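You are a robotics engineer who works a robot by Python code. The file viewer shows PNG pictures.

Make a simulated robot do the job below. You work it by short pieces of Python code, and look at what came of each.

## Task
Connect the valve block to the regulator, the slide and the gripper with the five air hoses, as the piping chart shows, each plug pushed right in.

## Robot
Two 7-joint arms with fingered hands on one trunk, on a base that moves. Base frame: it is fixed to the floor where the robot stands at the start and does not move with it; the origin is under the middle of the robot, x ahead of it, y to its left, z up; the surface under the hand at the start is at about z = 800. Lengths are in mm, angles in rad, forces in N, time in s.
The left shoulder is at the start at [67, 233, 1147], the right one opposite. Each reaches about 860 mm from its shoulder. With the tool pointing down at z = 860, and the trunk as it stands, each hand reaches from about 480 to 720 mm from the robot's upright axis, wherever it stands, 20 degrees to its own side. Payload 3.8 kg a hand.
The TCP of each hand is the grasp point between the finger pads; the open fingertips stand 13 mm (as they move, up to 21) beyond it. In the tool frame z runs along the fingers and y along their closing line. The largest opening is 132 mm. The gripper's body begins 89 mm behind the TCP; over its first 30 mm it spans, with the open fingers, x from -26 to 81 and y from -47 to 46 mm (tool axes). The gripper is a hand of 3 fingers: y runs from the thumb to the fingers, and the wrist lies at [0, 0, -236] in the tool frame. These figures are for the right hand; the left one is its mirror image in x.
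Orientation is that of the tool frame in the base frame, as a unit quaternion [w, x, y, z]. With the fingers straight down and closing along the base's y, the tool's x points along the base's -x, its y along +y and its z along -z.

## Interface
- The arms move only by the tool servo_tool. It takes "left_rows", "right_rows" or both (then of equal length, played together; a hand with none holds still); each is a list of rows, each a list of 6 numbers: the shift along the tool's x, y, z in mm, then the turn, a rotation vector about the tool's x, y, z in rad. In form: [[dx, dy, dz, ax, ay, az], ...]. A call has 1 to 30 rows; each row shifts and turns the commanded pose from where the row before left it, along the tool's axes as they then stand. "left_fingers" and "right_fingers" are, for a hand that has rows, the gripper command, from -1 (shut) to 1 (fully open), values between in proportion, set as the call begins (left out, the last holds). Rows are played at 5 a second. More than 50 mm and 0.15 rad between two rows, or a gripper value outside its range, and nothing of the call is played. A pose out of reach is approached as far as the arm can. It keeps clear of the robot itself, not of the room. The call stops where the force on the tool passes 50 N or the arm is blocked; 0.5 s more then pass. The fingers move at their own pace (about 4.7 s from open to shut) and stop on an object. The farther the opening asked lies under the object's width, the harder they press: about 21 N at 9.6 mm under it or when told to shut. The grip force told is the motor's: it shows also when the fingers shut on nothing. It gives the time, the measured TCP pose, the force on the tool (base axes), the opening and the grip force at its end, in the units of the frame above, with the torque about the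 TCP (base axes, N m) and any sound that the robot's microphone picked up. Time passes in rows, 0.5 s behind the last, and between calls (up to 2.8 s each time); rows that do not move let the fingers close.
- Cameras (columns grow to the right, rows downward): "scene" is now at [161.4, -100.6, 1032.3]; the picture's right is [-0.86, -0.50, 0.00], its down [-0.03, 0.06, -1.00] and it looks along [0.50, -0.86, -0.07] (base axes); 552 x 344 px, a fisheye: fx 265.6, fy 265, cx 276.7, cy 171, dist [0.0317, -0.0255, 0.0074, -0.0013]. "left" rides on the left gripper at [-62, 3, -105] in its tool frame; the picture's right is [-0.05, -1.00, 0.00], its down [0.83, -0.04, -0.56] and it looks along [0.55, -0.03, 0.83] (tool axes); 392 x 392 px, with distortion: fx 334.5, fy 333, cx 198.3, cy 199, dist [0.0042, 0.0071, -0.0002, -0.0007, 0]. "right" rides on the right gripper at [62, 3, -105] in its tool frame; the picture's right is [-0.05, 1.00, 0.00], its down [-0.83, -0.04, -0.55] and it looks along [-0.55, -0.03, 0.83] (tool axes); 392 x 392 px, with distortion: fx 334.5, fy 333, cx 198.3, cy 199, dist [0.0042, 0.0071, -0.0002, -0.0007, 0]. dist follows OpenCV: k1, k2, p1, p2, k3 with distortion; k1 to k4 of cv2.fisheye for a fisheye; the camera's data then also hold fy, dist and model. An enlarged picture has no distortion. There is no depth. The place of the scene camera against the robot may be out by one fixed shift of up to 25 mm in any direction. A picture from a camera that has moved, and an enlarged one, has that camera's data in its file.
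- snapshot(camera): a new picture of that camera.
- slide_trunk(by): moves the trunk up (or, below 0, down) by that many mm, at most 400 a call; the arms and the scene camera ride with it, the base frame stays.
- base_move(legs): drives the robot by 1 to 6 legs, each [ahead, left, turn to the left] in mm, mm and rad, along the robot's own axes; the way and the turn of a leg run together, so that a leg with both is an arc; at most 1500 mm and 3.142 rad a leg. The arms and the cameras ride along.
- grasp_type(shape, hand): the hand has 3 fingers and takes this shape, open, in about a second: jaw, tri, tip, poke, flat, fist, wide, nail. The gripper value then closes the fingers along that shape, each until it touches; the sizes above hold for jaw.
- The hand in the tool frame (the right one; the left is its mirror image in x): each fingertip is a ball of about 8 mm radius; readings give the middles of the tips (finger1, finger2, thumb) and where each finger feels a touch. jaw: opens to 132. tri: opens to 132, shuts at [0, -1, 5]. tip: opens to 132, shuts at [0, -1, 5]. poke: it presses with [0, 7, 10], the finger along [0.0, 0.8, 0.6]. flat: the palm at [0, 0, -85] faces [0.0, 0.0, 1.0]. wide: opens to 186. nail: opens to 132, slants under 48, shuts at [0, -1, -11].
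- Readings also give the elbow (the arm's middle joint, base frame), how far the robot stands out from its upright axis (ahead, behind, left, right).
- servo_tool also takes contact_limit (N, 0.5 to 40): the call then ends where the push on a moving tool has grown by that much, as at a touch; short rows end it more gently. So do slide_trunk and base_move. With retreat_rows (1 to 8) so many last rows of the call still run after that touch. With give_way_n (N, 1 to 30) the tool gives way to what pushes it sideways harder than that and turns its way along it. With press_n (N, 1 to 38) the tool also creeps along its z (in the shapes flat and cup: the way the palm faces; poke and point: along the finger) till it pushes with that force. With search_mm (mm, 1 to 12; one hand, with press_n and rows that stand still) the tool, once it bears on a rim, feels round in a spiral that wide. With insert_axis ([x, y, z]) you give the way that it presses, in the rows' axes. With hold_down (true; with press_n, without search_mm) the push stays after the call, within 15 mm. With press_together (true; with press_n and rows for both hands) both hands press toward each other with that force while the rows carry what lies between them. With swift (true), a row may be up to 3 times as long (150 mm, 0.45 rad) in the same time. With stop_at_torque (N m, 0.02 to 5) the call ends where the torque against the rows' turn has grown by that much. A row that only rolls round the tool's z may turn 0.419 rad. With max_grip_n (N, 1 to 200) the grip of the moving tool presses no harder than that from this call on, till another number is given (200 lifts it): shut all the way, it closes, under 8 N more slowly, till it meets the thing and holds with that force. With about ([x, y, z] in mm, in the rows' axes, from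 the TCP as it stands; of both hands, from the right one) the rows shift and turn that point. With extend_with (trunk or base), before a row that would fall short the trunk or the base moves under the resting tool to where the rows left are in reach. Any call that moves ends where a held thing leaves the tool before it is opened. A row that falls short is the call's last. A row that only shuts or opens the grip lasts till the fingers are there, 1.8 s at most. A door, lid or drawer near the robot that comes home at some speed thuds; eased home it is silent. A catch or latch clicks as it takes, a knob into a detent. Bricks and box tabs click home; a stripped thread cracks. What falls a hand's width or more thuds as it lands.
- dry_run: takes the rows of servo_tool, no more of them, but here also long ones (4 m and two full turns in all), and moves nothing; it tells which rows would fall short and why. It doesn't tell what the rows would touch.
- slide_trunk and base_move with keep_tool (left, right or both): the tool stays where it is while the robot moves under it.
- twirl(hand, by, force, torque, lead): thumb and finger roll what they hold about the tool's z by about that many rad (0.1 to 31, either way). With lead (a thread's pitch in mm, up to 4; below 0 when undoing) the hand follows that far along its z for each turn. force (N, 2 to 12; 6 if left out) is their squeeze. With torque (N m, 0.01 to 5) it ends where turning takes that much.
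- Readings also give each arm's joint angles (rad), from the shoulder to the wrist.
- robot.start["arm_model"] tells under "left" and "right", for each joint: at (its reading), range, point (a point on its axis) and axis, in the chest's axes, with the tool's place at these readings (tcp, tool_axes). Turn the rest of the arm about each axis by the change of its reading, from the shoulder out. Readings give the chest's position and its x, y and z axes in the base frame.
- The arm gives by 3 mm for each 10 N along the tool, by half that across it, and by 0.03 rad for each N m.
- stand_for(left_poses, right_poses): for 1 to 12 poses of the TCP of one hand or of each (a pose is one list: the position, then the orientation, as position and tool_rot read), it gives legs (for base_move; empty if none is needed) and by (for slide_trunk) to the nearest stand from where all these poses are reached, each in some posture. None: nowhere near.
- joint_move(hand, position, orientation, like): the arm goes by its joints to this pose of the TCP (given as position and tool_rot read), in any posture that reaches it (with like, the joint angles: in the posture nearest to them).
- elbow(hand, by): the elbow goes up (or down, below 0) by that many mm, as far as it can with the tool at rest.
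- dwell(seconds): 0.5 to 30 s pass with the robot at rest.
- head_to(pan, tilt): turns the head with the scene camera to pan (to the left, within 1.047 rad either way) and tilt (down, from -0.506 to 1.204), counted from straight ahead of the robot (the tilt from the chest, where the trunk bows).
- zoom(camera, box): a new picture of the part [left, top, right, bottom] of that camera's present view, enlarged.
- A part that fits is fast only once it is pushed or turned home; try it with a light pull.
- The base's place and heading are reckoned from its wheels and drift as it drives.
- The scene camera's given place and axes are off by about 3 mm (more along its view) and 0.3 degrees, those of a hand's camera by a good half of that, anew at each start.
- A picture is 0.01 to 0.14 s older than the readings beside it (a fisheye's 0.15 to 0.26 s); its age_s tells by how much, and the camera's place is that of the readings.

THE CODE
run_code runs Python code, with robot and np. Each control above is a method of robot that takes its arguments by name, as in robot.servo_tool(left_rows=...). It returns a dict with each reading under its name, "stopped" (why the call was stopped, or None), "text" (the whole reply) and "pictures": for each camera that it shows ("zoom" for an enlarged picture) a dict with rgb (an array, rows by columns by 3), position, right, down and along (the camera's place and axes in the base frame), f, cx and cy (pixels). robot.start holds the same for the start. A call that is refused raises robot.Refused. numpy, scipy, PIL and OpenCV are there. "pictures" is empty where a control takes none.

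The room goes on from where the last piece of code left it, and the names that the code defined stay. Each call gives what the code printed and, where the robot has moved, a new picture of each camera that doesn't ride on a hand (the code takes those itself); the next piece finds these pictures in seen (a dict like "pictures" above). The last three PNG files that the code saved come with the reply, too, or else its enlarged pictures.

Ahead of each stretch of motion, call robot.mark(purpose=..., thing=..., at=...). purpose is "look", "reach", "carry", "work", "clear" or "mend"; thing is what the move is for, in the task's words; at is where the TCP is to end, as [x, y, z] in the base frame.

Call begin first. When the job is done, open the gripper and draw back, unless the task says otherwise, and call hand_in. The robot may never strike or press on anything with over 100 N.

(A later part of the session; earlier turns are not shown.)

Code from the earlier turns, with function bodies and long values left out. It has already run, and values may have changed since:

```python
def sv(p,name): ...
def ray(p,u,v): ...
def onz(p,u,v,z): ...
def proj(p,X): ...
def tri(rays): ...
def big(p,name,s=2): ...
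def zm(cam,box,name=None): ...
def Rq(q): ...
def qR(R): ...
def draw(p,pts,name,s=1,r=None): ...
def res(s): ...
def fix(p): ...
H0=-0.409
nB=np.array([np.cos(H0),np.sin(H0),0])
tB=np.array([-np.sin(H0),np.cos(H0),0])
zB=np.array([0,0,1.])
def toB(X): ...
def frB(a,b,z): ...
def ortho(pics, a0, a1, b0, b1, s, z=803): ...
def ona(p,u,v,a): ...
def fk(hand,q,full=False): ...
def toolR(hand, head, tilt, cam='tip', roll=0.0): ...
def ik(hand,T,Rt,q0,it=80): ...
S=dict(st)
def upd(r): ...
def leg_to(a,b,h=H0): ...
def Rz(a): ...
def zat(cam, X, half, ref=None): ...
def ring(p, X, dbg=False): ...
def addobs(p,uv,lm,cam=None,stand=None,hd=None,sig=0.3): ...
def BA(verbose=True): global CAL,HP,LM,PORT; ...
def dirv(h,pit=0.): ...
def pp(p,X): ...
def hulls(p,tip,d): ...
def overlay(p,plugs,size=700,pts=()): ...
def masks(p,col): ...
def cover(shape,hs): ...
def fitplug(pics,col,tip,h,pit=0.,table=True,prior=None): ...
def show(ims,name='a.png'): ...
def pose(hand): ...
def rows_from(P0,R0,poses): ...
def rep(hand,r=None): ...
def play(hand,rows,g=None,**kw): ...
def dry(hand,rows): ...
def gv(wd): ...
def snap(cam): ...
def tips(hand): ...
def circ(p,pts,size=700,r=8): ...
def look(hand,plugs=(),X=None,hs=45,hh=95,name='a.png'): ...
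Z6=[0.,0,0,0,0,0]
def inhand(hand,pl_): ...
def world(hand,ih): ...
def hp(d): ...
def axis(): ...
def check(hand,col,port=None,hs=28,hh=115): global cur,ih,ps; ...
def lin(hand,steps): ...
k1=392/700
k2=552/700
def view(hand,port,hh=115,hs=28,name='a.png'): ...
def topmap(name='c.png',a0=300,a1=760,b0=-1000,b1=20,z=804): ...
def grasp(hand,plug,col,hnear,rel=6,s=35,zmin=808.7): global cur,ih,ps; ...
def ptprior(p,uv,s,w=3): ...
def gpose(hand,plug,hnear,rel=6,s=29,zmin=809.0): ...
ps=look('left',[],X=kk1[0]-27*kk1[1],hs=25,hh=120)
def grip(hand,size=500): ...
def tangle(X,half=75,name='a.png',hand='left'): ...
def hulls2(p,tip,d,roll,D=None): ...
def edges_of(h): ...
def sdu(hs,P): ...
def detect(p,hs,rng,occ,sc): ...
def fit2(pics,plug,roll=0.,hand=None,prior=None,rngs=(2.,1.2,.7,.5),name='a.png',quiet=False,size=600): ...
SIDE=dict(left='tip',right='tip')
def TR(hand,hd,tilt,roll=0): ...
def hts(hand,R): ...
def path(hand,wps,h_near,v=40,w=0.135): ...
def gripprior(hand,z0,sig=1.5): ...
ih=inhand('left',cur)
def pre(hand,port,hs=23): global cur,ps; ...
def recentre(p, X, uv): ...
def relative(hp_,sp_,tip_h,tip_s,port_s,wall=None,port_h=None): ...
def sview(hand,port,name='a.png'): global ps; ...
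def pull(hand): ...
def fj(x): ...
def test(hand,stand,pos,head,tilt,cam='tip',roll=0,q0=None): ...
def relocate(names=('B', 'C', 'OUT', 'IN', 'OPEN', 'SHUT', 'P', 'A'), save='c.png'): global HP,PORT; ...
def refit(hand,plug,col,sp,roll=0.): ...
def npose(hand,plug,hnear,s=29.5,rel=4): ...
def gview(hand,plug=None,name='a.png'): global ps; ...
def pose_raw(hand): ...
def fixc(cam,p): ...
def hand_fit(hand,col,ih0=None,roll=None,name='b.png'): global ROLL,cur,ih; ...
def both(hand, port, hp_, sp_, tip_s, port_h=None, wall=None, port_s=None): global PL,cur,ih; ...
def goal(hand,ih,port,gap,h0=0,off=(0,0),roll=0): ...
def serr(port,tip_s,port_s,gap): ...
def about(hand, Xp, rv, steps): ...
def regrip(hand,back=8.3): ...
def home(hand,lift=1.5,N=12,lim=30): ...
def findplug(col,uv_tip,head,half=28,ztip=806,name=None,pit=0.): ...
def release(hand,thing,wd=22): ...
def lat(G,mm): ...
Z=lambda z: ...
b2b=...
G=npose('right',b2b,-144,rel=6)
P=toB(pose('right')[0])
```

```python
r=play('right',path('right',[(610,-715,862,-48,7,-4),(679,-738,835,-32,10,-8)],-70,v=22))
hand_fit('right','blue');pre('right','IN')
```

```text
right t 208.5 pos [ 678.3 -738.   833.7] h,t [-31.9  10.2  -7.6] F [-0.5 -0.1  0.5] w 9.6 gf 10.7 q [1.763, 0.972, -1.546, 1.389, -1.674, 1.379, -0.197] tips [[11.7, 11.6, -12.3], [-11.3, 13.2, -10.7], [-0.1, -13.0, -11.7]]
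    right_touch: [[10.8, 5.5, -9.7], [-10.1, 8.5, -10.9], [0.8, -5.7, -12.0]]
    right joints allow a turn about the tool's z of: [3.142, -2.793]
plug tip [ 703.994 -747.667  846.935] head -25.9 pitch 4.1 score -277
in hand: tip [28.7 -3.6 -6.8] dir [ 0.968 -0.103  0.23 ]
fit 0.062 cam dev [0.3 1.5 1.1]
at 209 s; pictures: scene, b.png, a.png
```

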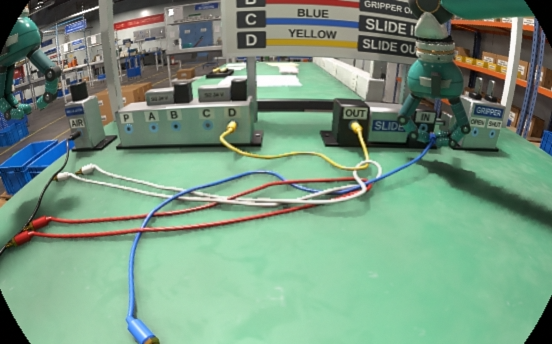

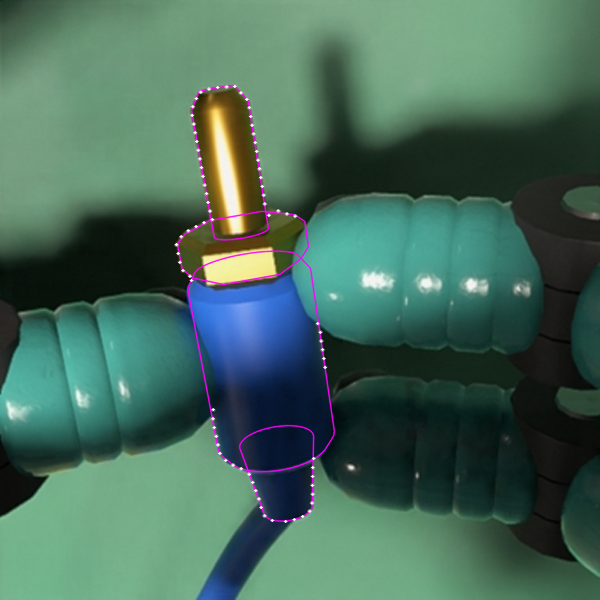

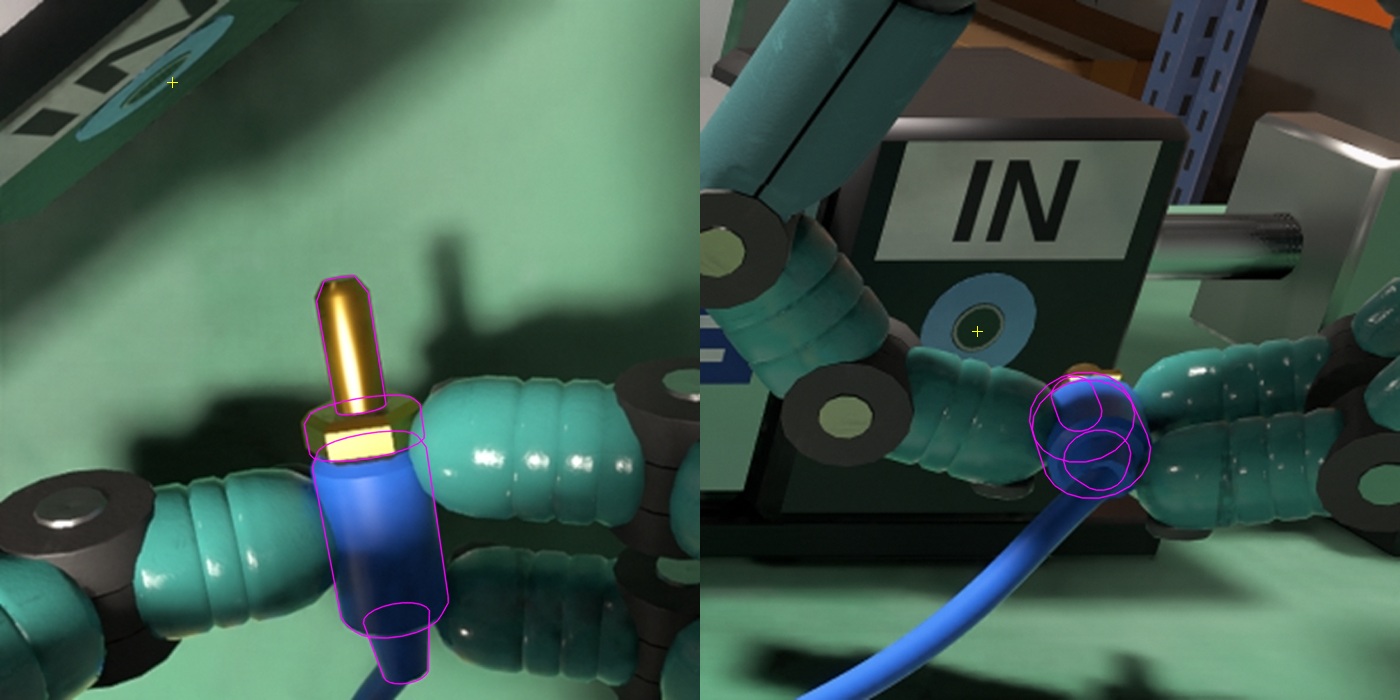

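```python
def unpitch(deg):
    global ih
    d=ih[1].copy();d[2]-=np.radians(deg);ih=(ih[0],d/np.linalg.norm(d))
both('right','IN',ps[0],ps[1],(384*k2,379*k2),(155*k1,78*k1),port_s=(278*k2,326*k2));unpitch(3.3)
G=goal('right',ih,PL,4,roll=-20);print(G);n=axis()
robot.mark(purpose='work',thing='blue hose plug into SLIDE IN',at=list(frB(*G[:3])+12*n))
rows=path('right',[G-[8,0,0,0,0,0],G],-18,v=10,w=.1);t=robot.dry_run(right_rows=rows)['text'];print(t)
if t.startswith('every'):
    r=play('right',rows,contact_limit=4);sview('right','IN')
```

```text
port residual [0.03, 0.03]
tip moved [ 0.3 -0.   2.1] port moved [1.1 1.1 0.6] shift 1.4 tip-port [-25.7  -3.4  -0.5]
in hand: tip [29.3 -3.4 -8.8] dir [ 0.968 -0.103  0.23 ]
[ 698.385 -749.671  834.747   -6.653   12.284  -20.   ]
every row is in reach
right fingertips at the last pose, as now bent (base frame): [[349.0, -975.0, 852.0], [326.0, -967.0, 847.0], [349.0, -951.0, 842.0]]
right t 211.0 pos [ 698.9 -748.7  834.7] h,t [ -6.9  11.9 -19.8] F [-0.9  0.7 -0.7] w 9.4 gf 11.5 q [1.801, 0.911, -1.627, 1.363, -1.812, 1.398, -0.581] tips [[11.7, 11.6, -12.3], [-11.3, 13.2, -10.7], [-0.1, -13.0, -11.7]]
    right_touch: [[10.1, 5.4, -9.6], [-10.8, 6.7, -10.8], [0.5, -6.7, -11.0]]
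    right joints allow a turn about the tool's z of: [3.665, -2.443]
at 211 s; pictures: scene, a.png
```

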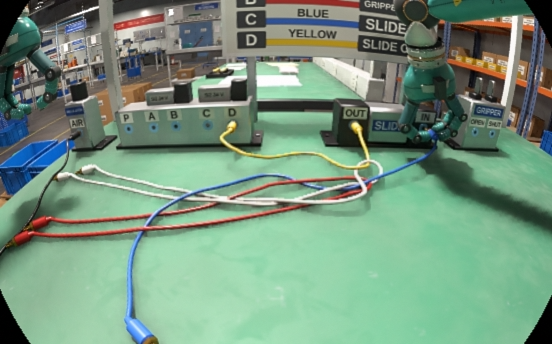

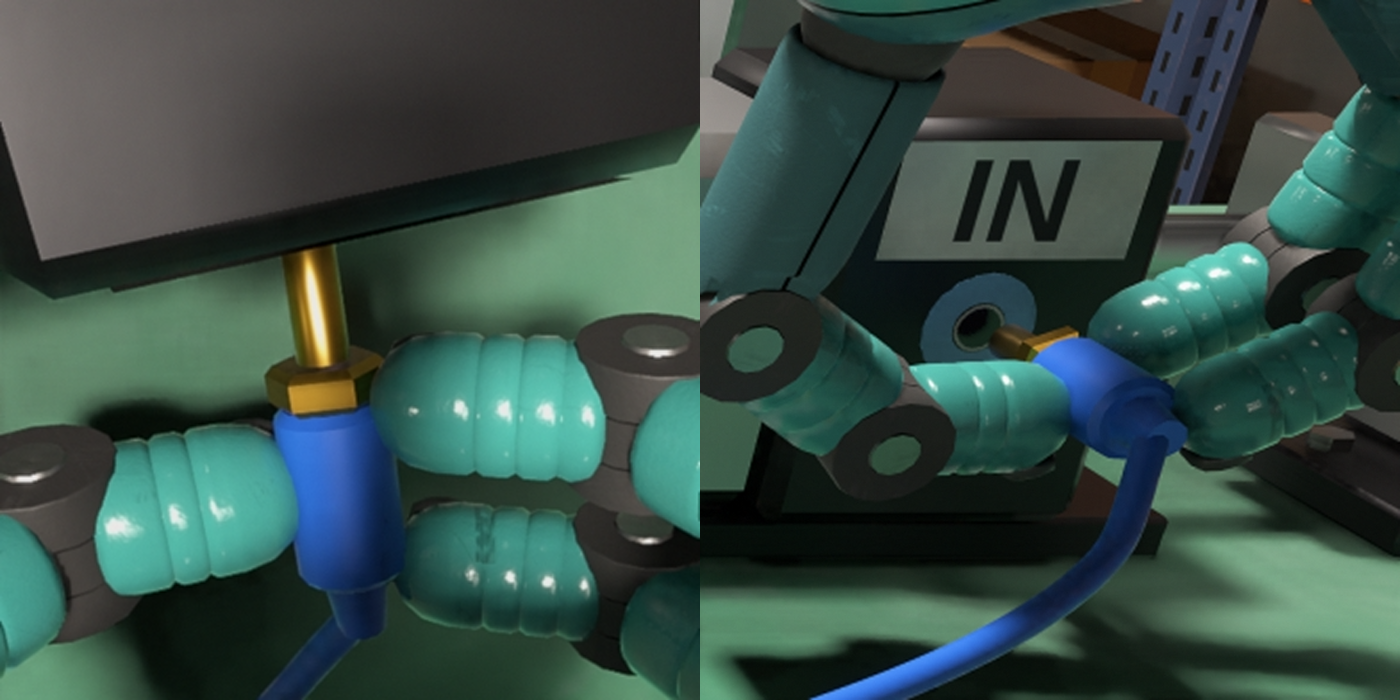

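```python
a_=PORT['IN']@nB;pc_=ona(ps[1],278*k2,326*k2,a_);c1=ona(ps[1],207*k2,141*k2,a_);c2=ona(ps[1],462*k2,141*k2,a_);print(toB(c1-pc_),toB(c2-pc_))
cur=world('right',ih);wd=np.linalg.norm(c1-c2)
for zz in(874,876,878,880):
    e1=onz(ps[0],113*k1,291*k1,zz);e2=onz(ps[0],630*k1,178*k1,zz);print(zz,np.linalg.norm(e1-e2).round(1),wd.round(1),'tip-port',toB(cur[0]-((e1+e2)/2-((c1+c2)/2-pc_))))
for gp in(3,4,5,7): serr('IN',(303,340),(278,326),gp)
```

```text
[ 0.    20.9   31.656] [  0.    -21.218  31.516]
874 45.8 42.1 tip-port [-2.193  0.385  4.936]
876 44.6 42.1 tip-port [-2.494 -0.356  2.936]
878 43.3 42.1 tip-port [-2.794 -1.097  0.936]
880 42.1 42.1 tip-port [-3.095 -1.839 -1.064]
err [-0.  -3.1 -1.5]
err [-0.  -2.4 -1.2]
err [-0.  -1.8 -0.8]
err [-0.  -0.5 -0.1]
at 211 s; pictures: none, as the robot has not moved
```

```python
r=play('right',lin('right',[.3*n+2.3*tB+1.2*zB]+[1.8*n]*9),contact_limit=8)
sview('right','IN')
```

```text
STOPPED stopped in row 10 (right hand): the force on the tool changed by as much as was asked; the commanded pose now lies on the row's line, as far along as the tool got
right t 213.8 pos [ 712.2 -747.6  835.9] h,t [ -6.8  11.9 -19.8] F [-2.7  0.6 -1.1] w 9.9 gf 11.0 q [1.801, 0.876, -1.621, 1.295, -1.805, 1.396, -0.618] tips [[11.7, 11.6, -12.3], [-12.5, 13.1, -12.6], [-0.1, -13.0, -11.7]]
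    right_touch: [[9.5, 6.4, -10.4], [-11.0, 6.8, -11.3], [0.1, -7.4, -11.4]]
    right joints allow a turn about the tool's z of: [3.665, -2.269]
    stopped in row 10 (right hand): the force on the tool changed by as much as was asked; the commanded pose now lies on the row's line, as far along as the tool got
at 214 s; pictures: scene, a.png
```

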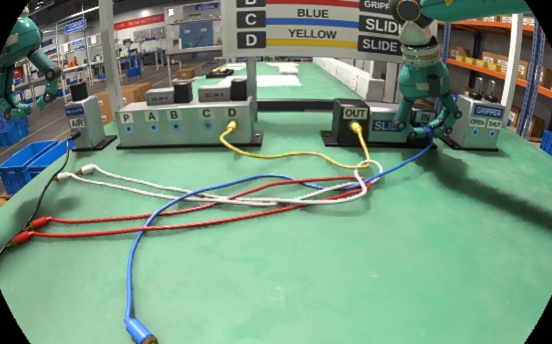

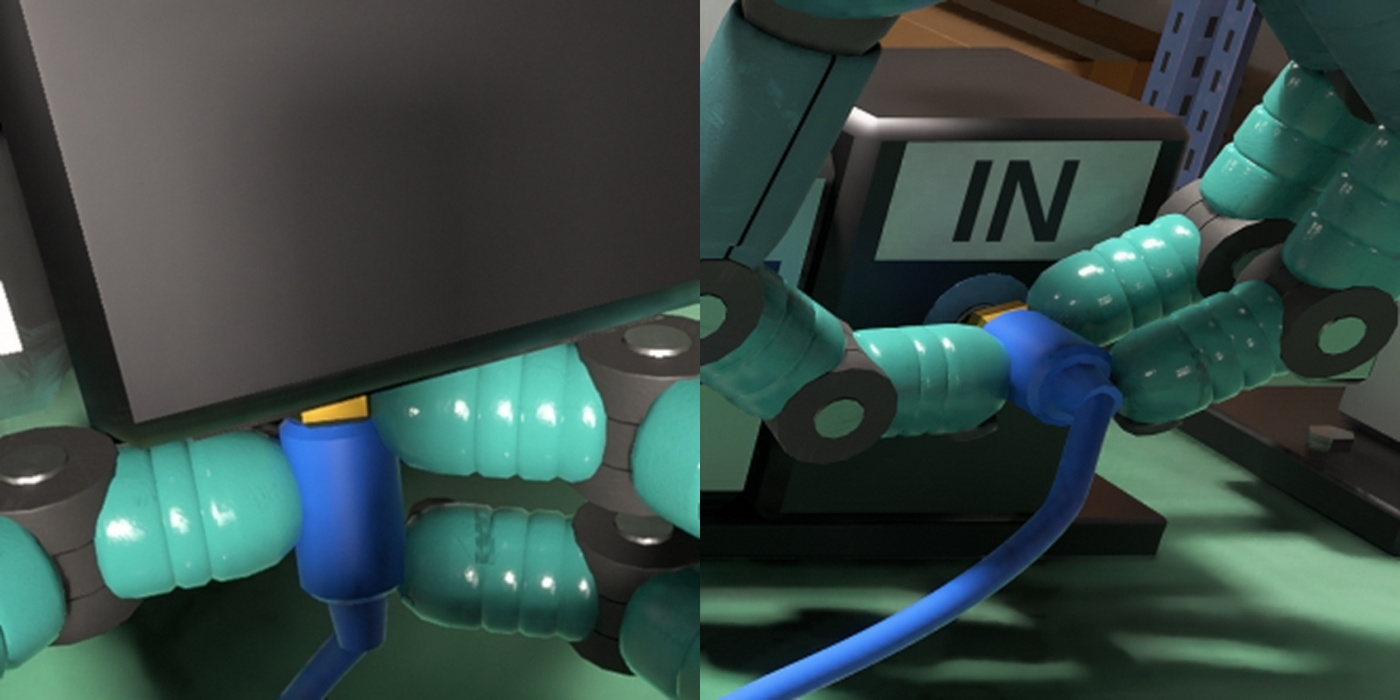

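```python
def pull(hand):
    F=-toB(S[hand+'_wrist_force'])[0];a0=toB(pose(hand)[0])[0];dd=max(F,0)*.44+2.3
    r=play(hand,lin(hand,[-dd/4*axis()]*4));print('pull',toB(S[hand+'_wrist_force'])[0].round(1),'N; moved',(toB(pose(hand)[0])[0]-a0).round(1))
    return toB(S[hand+'_wrist_force'])[0]
regrip('right');ok=home('right',lift=1.2,N=10);print(ok)
if ok: pull('right')
sview('right','IN');topmap()
```

```text
right t 215.3 pos [ 702.8 -747.1  835.7] h,t [ -6.9  11.9 -19.8] F [0.4 0.5 0.1] w 13.5 gf 0.0 q [1.803, 0.899, -1.621, 1.346, -1.81, 1.403, -0.59] tips [[12.6, 12.4, -12.1], [-11.9, 14.4, -12.4], [-0.4, -16.1, -12.1]]
    right_touch: [-, -, [-0.4, -6.8, -10.5]]
    right joints allow a turn about the tool's z of: [3.665, -2.443]
right t 216.9 pos [ 703.8 -745.6  836. ] h,t [ -6.9  11.9 -19.8] F [0.4 0.2 0.6] w 3.2 gf 10.8 q [1.803, 0.899, -1.621, 1.346, -1.81, 1.401, -0.59] tips [[12.0, 9.9, -10.8], [-12.1, 3.7, -10.5], [-0.1, -14.3, -12.5]]
    left_mean force: [-0.12, -0.05, -0.13]
    right_mean force: [-0.06, 0.25, 0.25]
    right_touch: [[10.8, 5.7, -9.4], [-4.8, 4.7, -10.4], [0.4, -7.0, -10.8]]
    right joints allow a turn about the tool's z of: [3.665, -2.443]
right t 219.4 pos [ 711.3 -747.1  835.4] h,t [ -6.6  11.7 -20. ] F [-18.6   0.5   2. ] w 1.9 gf 15.8 q [1.801, 0.871, -1.62, 1.283, -1.803, 1.4, -0.627] tips [[11.8, 11.1, -10.7], [-12.1, 3.7, -10.5], [0.2, -11.7, -12.9]]
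    right_touch: [[10.7, 6.3, -9.3], [-5.5, 0.2, -6.9], [1.3, -5.9, -10.0]]
    right joints allow a turn about the tool's z of: [3.665, -2.269]
    heard: snap
True
right t 220.5 pos [ 709.8 -746.7  837. ] h,t [ -6.7  12.3 -19.9] F [2.  0.9 0.5] w 1.4 gf 11.4 q [1.803, 0.887, -1.618, 1.316, -1.813, 1.398, -0.607] tips [[11.8, 11.1, -10.7], [-11.4, 4.0, -10.3], [0.4, -11.5, -12.3]]
    right_touch: [[11.0, 5.7, -8.3], [-5.1, 3.6, -7.8], [0.6, -5.4, -10.1]]
    right joints allow a turn about the tool's z of: [3.665, -2.269]
pull 2.0 N; moved -1.5
at 221 s; pictures: scene, a.png, c.png
```

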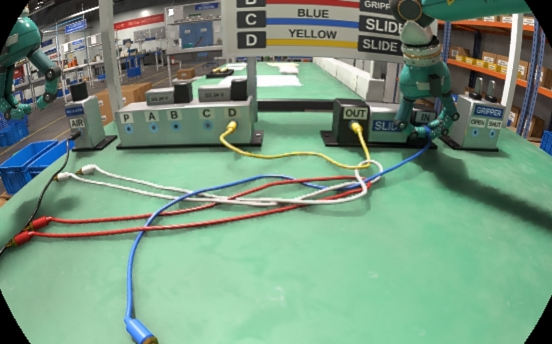

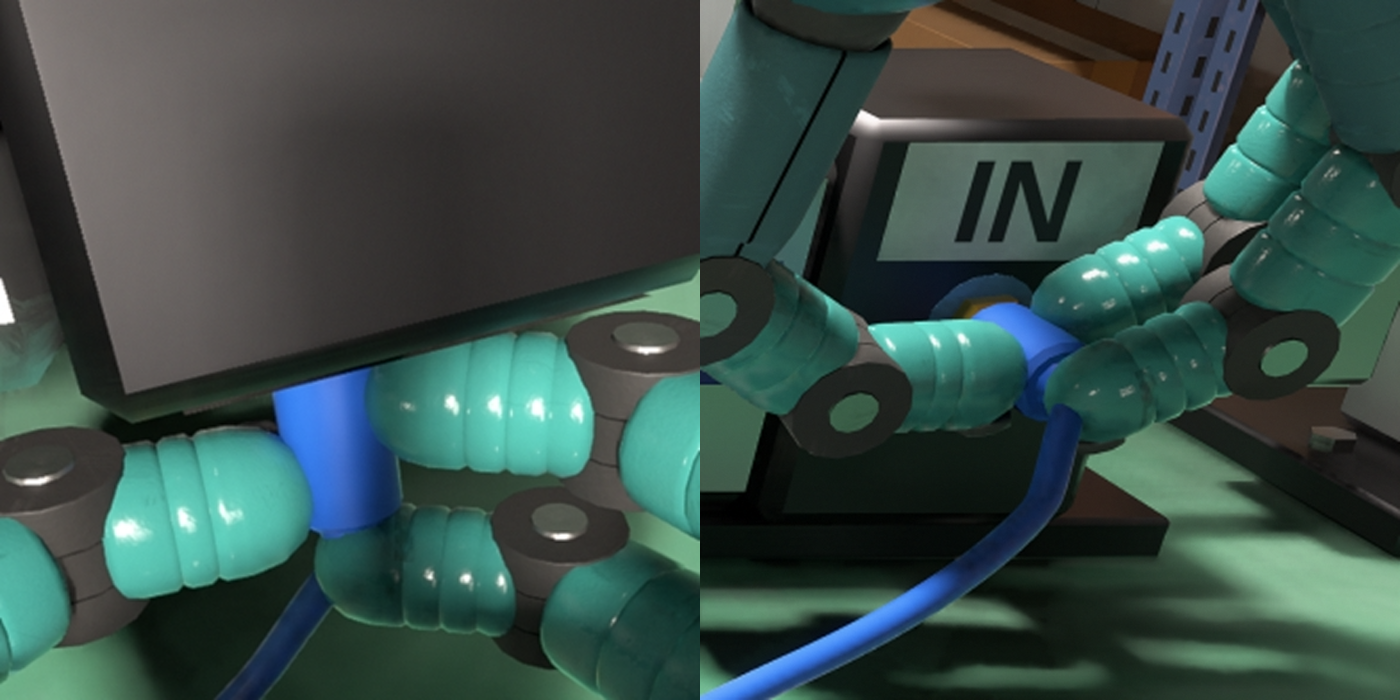

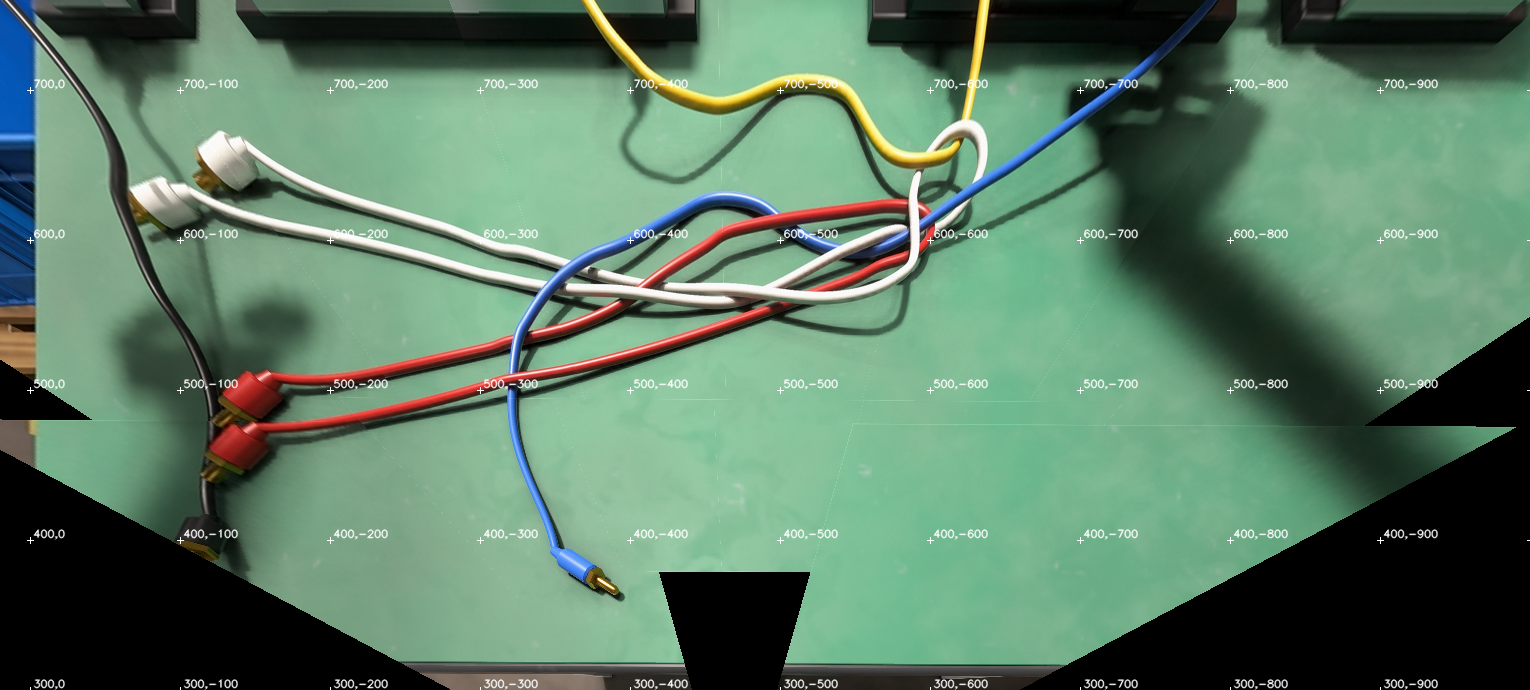

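```python
U=release('right','blue hose plug')
robot.mark(purpose='reach',thing='red hose plug',at=list(frB(462,-142,796)))
r=play('right',path('right',[U,(620,-680,900,-20,5,-5)],0,v=30))
for stand in[(140,-400),(130,-380),(140,-370),(110,-390)]:
    print(stand,test('right',stand,(462,-142,796),131,0,'rear'),test('right',stand,(712,-881,836),0,8,'rear'))
r1,Pr1,i1=findplug('red',frB(445,-122,807),131,23,807);r2,Pr2,i2=findplug('red',frB(482,-130,807),135,23,807)
show([i1,i2,overlay(zat('scene',PORT['IN']-15*n,23),[],500)]);a=zat('left',frB(470,-135,807),45);show([overlay(a,[r1,r2]),overlay(snap('left'),[r1,r2])],'b.png')
```

```text
right t 221.9 pos [ 709.8 -746.5  836.4] h,t [ -6.9  12.3 -19.9] F [-0.1  0.5  1.6] w 21.5 gf 0.1 q [1.801, 0.885, -1.618, 1.311, -1.812, 1.398, -0.609] tips [[12.0, 18.7, -11.3], [-11.9, 18.6, -11.5], [-0.1, -21.6, -12.4]]
    left_mean force: [0.18, -0.17, -0.14]
    right_mean force: [0.04, 0.4, 0.07]
    right joints allow a turn about the tool's z of: [3.665, -2.269]
right t 223.5 pos [ 620.4 -681.7  900.5] h,t [-20.    4.9  -4.9] F [ 0.4  0.5 -0.4] w 21.5 gf 0.1 q [1.841, 1.061, -1.45, 1.67, -1.557, 1.482, -0.216] tips [[12.0, 18.7, -11.3], [-11.9, 18.6, -11.5], [-0.1, -21.6, -12.4]]
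    right joints allow a turn about the tool's z of: [3.142, -2.793]
(140, -400) [ 2.02 -0.19 -1.59  1.06 -1.47  1.28  0.93] err 0.000 margin 0.21 [ 1.5   1.4  -1.38  1.25 -1.43  1.16  1.75] err 0.000 margin 0.85
(130, -380) [ 2.01 -0.12 -1.6   1.15 -1.48  1.27  0.95] err 0.000 margin 0.29 [ 1.5   1.37 -1.38  1.13 -1.39  1.17  1.65] err 0.000 margin 0.84
(140, -370) [ 2.01 -0.08 -1.6   1.24 -1.5   1.26  1.01] err 0.000 margin 0.32 [ 1.48  1.4  -1.37  1.15 -1.39  1.16  1.64] err 0.000 margin 0.84
(110, -390) [ 2.   -0.16 -1.59  1.01 -1.46  1.28  0.85] err 0.000 margin 0.24 [ 1.54  1.29 -1.4   1.03 -1.39  1.19  1.64] err 0.000 margin 0.82
plug tip [ 437.448 -124.206  806.977] head 138.8 pitch 1.7 score -807
plug tip [ 437.2 -126.   807.8] head 134.5 pitch -0.1 med res 0.055 379
plug tip [ 472.096 -133.331  807.829] head 134.1 pitch 1.1 score -749
plug tip [ 472.6 -133.   807.8] head 132.3 pitch 0.5 med res 0.01 347
at 224 s; pictures: scene, a.png, b.png
```

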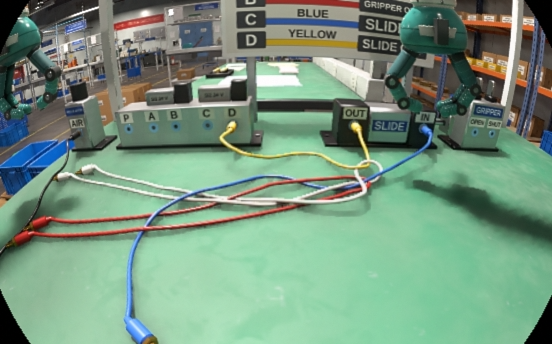

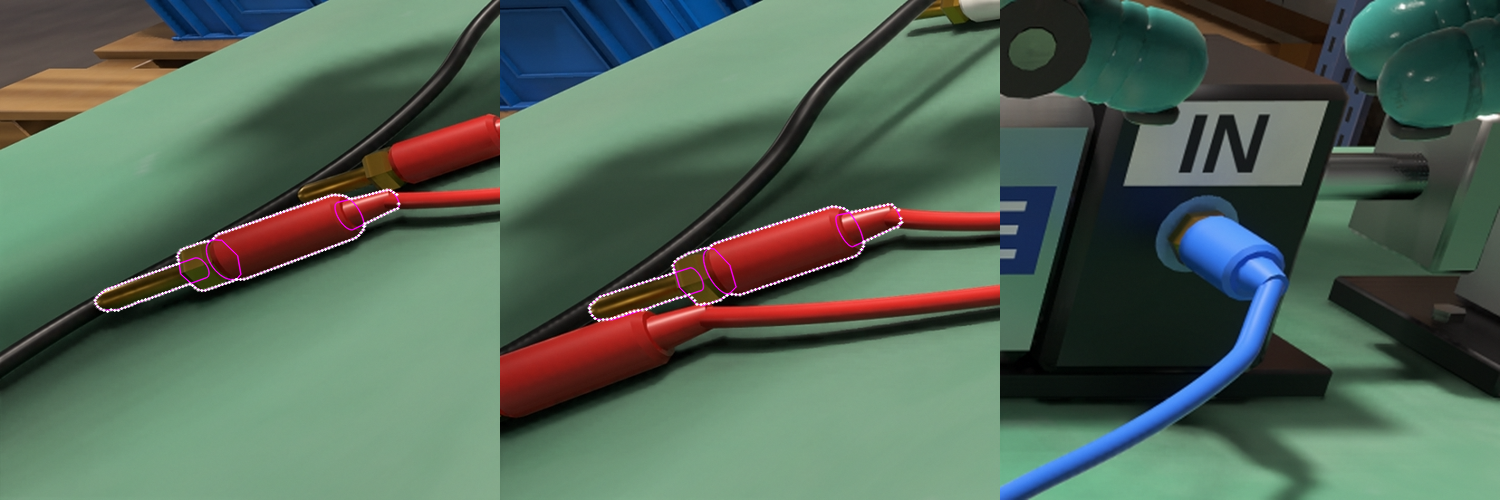

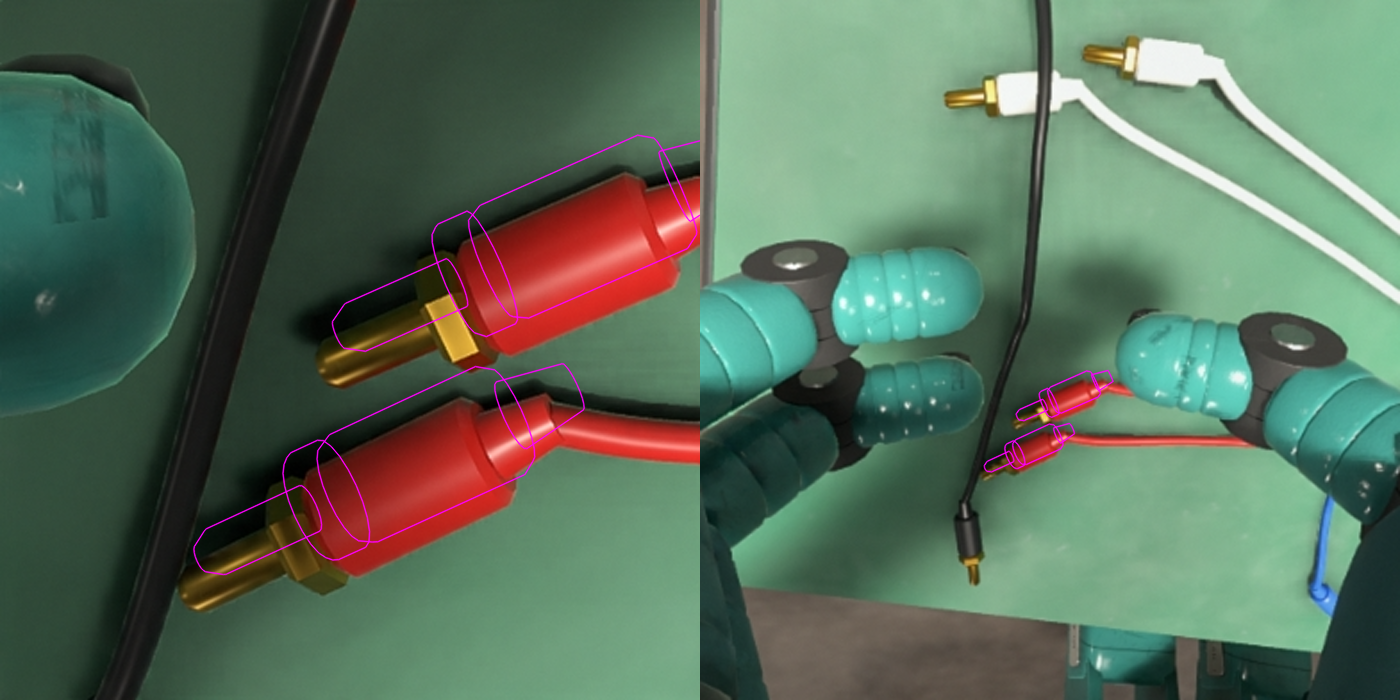

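```python
def move_base(a,b,h=H0):
    r=upd(robot.base_move(legs=[leg_to(a,b,h)]));print('stand',toB(np.r_[S['robot x, y, heading'][:2],0]).round(),S['robot x, y, heading'][2]);return r
def tfp(Tf,pl_): return Tf(pl_[0]),Tf(pl_[0]+pl_[1])-Tf(pl_[0])
robot.mark(purpose='reach',thing='red hose plug',at=list(frB(458,-147,796)))
move_base(130,-388);Tf=relocate();r1=tfp(Tf,r1);r2=tfp(Tf,r2)
SIDE['right']='rear';print(hts('right',pose('right')[1]))
G=npose('right',r1,131);print(G)
fw=lambda G,mm:np.r_[toB(dirv(H0+np.radians(G[3])))*mm,0,0,0]
dry('right',path('right',[(540,-300,890,140,0),G+Z(35)+fw(G,12),G+fw(G,12),G,G+Z(30),(450,-400,870,70,0),(520,-700,870,20,0),(672,-881,838,0,5),(712,-881,834,0,7)],160))
rows=path('right',[(540,-300,890,140,0),G+Z(35)+fw(G,12)],160);t=robot.dry_run(right_rows=rows)['text'];print(t)
if t.startswith('every'):
    r=play('right',rows);r1b=refit('right',r1,'red',Pr1);inhand('right',r1b);inhand('right',r1);show([overlay(snap('right'),[r1,r2])],'b.png')
```

```text
stand [ 131. -388.    0.] -0.413
drift [-0.3  1.3  0. ] [-0.2  0.9] res 0.04 ['B', 'C', 'OPEN', 'P', 'A']
(np.float64(159.96450174419545), np.float64(-4.723470339272682), np.float64(5.032683867052737))
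[ 457.231 -145.99   796.     134.524    0.       0.   ]
30 every row is in reach
right fingertips at the last pose, as now bent (base frame): [[299.0, -1069.0, 845.0], [321.0, -1079.0, 848.0], [294.0, -1111.0, 847.0]]
every row is in reach
right fingertips at the last pose, as now bent (base frame): [[343.0, -323.0, 842.0], [335.0, -301.0, 842.0], [376.0, -298.0, 843.0]]
right t 228.8 pos [ 449.2 -138.   832.2] h,t [134.9  -0.3   0.1] F [-0.2  0.6 -0.3] w 21.5 gf 0.1 q [1.998, -0.141, -1.45, 1.162, -1.564, 1.403, 0.925] tips [[12.0, 18.7, -11.3], [-11.9, 18.6, -11.5], [-0.1, -21.6, -12.4]]
    right joints allow a turn about the tool's z of: [2.094, -3.84]
plug tip [ 433.654 -124.669  809.92 ] head 135.5 pitch 3.0 score -591
plug tip [ 433.4 -124.1  807.8] head 134.8 pitch -0.1 med res 0.102 221
in hand: tip [-21.1   1.3  24.3] dir [-1.    -0.001 -0.004]
in hand: tip [-18.4  -0.7  24.3] dir [-1.    -0.006 -0.004]
at 229 s; pictures: scene, c.png, a.png, b.png
```

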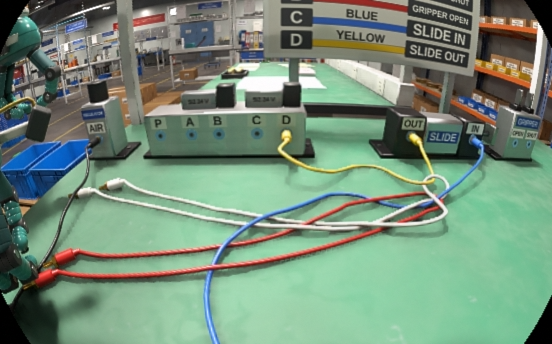

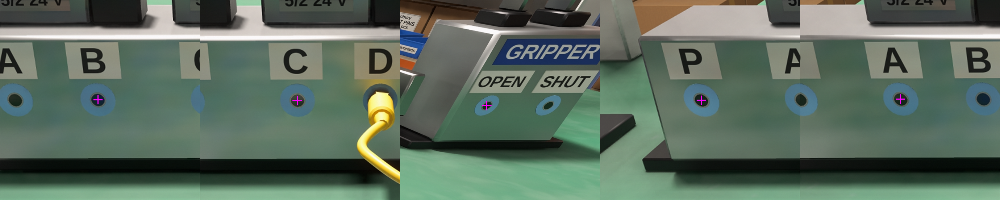

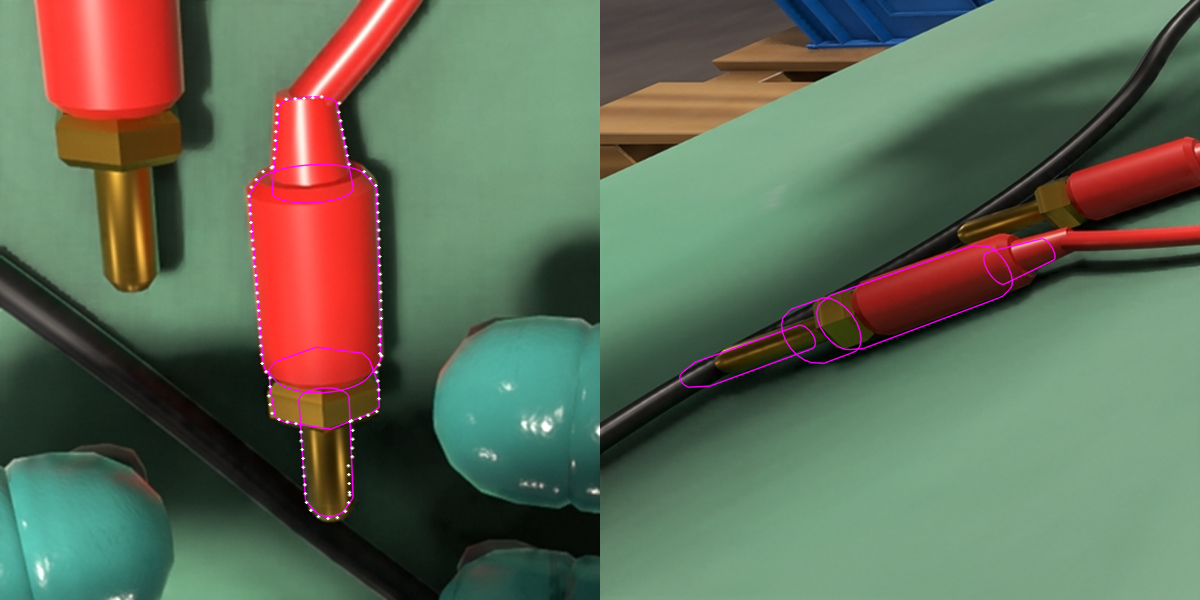

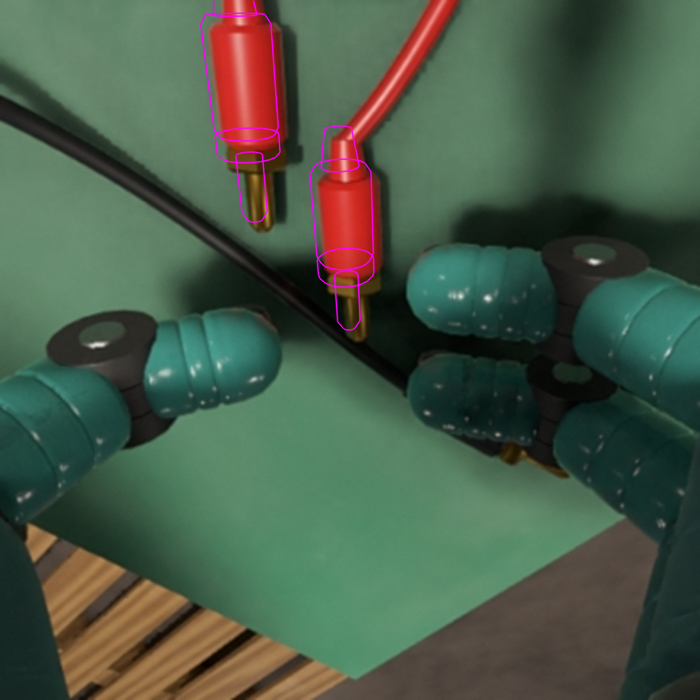

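```python
r1m=((r1[0]+2*r1b[0])/3,r1b[1]);G=npose('right',r1m,131)
r=play('right',path('right',[G+Z(22)+fw(G,2),G+Z(10)+fw(G,-3),G+Z(9.5)+lat(G,20)+fw(G,-3),G+Z(6)+lat(G,32)+fw(G,-2),G+Z(.5)+lat(G,36)],131,v=6),contact_limit=5)
gview('right')
```

```text
STOPPED stopped in row 13 (right hand): the force on the tool changed by as much as was asked; the commanded pose now lies on the row's line, as far along as the tool got
right t 232.5 pos [ 430.8 -170.7  796.9] h,t [134.4   0.2  -0. ] F [-0.6 -0.3  0.4] w 23.2 gf 0.0 q [1.929, -0.058, -1.522, 1.367, -1.627, 1.337, 1.051] tips [[12.0, 18.7, -11.3], [-11.9, 18.6, -11.5], [-0.2, -20.0, -11.8]]
    right_touch: [[12.2, 19.7, -3.5], -, -]
    right joints allow a turn about the tool's z of: [1.92, -4.014]
    stopped in row 13 (right hand): the force on the tool changed by as much as was asked; the commanded pose now lies on the row's line, as far along as the tool got
at 233 s; pictures: scene, a.png
```

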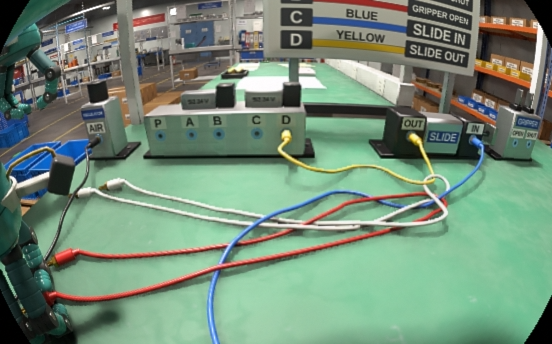

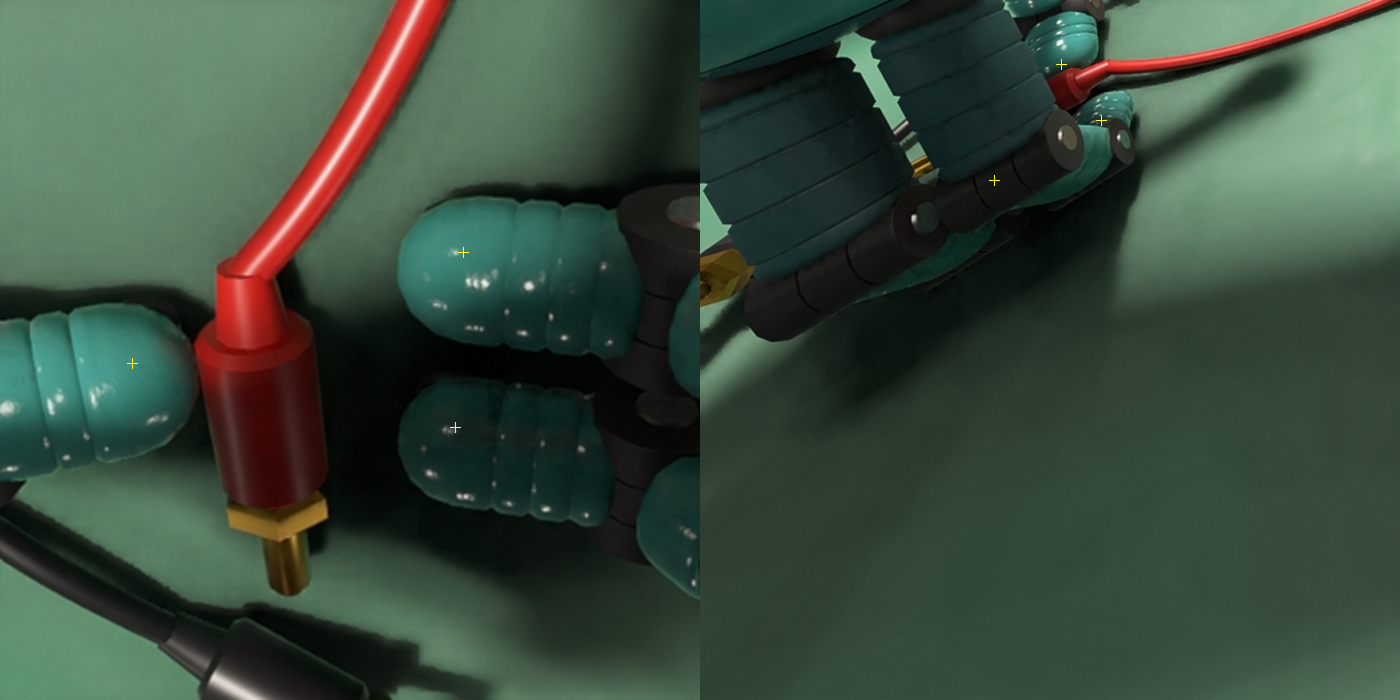

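```python
def between(hand,col,tip_uv,rear_uv,z=807):
    t=onz(ps[0],tip_uv[0]*k1,tip_uv[1]*k1,z);e=onz(ps[0],rear_uv[0]*k1,rear_uv[1]*k1,z);d=(t-e)/np.linalg.norm(t-e);print('len',np.linalg.norm(t-e).round(1))
    q=((t+e)/2+24.5*d,d);t_,d_=inhand(hand,q);c=t_-29.3*d_;print('grip point in tool',c.round(1));return q,c
q,c=between('right','red',(290,586),(240,268))
r=play('right',[[c[0]/2,0,-.4,0,0,0],[c[0]/2,c[1]+.5,.2,0,0,0]]);r=play('right',[Z6]*3,-1,max_grip_n=11)
gview('right')
```

```text
len 50.8
in hand: tip [-39.1  -3.8 -10. ] dir [-0.999  0.049  0.003]
grip point in tool [ -9.9  -5.2 -10.1]
right t 234.0 pos [ 427.2 -161.5  797.5] h,t [134.4   0.2  -0. ] F [0.4 0.6 0. ] w 23.1 gf 0.1 q [1.934, -0.093, -1.517, 1.323, -1.621, 1.34, 1.042] tips [[12.0, 18.7, -11.3], [-11.9, 18.6, -11.5], [-0.2, -20.0, -11.8]]
    right joints allow a turn about the tool's z of: [1.92, -4.014]
right t 235.6 pos [ 427.2 -161.6  797.3] h,t [134.4   0.2  -0. ] F [-0.   0.1  0.4] w 9.8 gf 11.7 q [1.934, -0.091, -1.517, 1.325, -1.623, 1.339, 1.044] tips [[11.8, 11.8, -12.1], [-12.1, 12.1, -12.0], [0.2, -13.7, -12.6]]
    left_mean force: [-0.08, 0.26, 0.02]
    right_mean force: [0.16, 0.13, 0.4]
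    right_touch: [[10.7, 6.4, -11.0], [-10.5, 6.3, -12.7], [-0.3, -6.9, -10.9]]
    right joints allow a turn about the tool's z of: [1.92, -4.014]
at 236 s; pictures: scene, a.png
```

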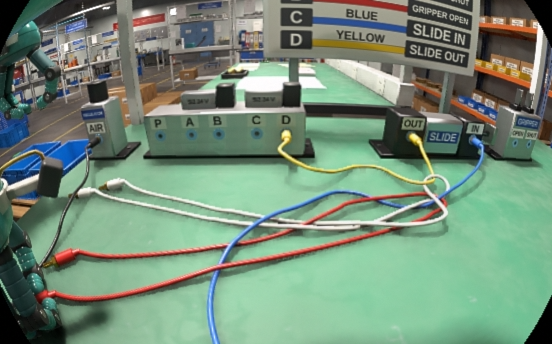

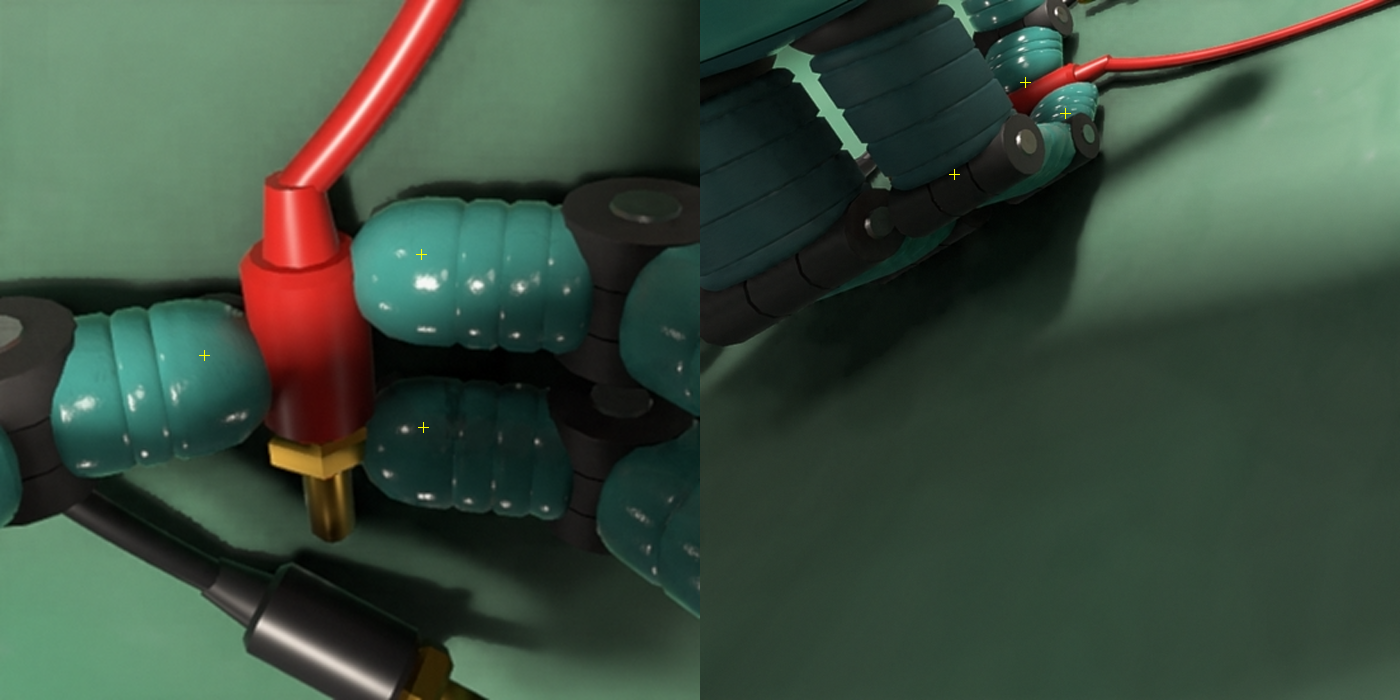

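```python
robot.mark(purpose='carry',thing='red hose plug to GRIPPER OPEN',at=list(PORT['OPEN']-54*nB-11*zB))
P=toB(pose('right')[0]);gi0=grip('right')
W=[(P[0]+2,P[1]-3,825,134,0),(480,-260,950,110,3),(550,-500,1030,60,6),(585,-740,960,15,5)]
dry('right',path('right',W+[(640,-872,865,0,4),(675,-880,836,0,3)],134))
r=play('right',path('right',W,134,v=32))
show([overlay(zat('scene',frB(580,-560,850),100),[]),overlay(snap('right'),[])]);show([gi0,grip('right')],'b.png')
```

```text
25 every row is in reach
right fingertips at the last pose, as now bent (base frame): [[264.0, -1059.0, 846.0], [286.0, -1068.0, 847.0], [265.0, -1087.0, 848.0]]
right t 240.9 pos [ 585.8 -739.   959. ] h,t [15.1  5.3  0.2] F [-1.   1.  -0.3] w 9.2 gf 10.9 q [1.679, 1.67, -1.251, 1.977, -1.393, 1.414, 2.012] tips [[11.8, 11.8, -12.1], [-12.1, 12.1, -12.0], [0.2, -12.4, -11.8]]
    right_touch: [[11.3, 5.9, -10.0], [-11.0, 5.5, -10.7], [-0.3, -6.7, -11.1]]
    right joints allow a turn about the tool's z of: [0.873, -4.887]
at 241 s; pictures: scene, a.png, b.png
```

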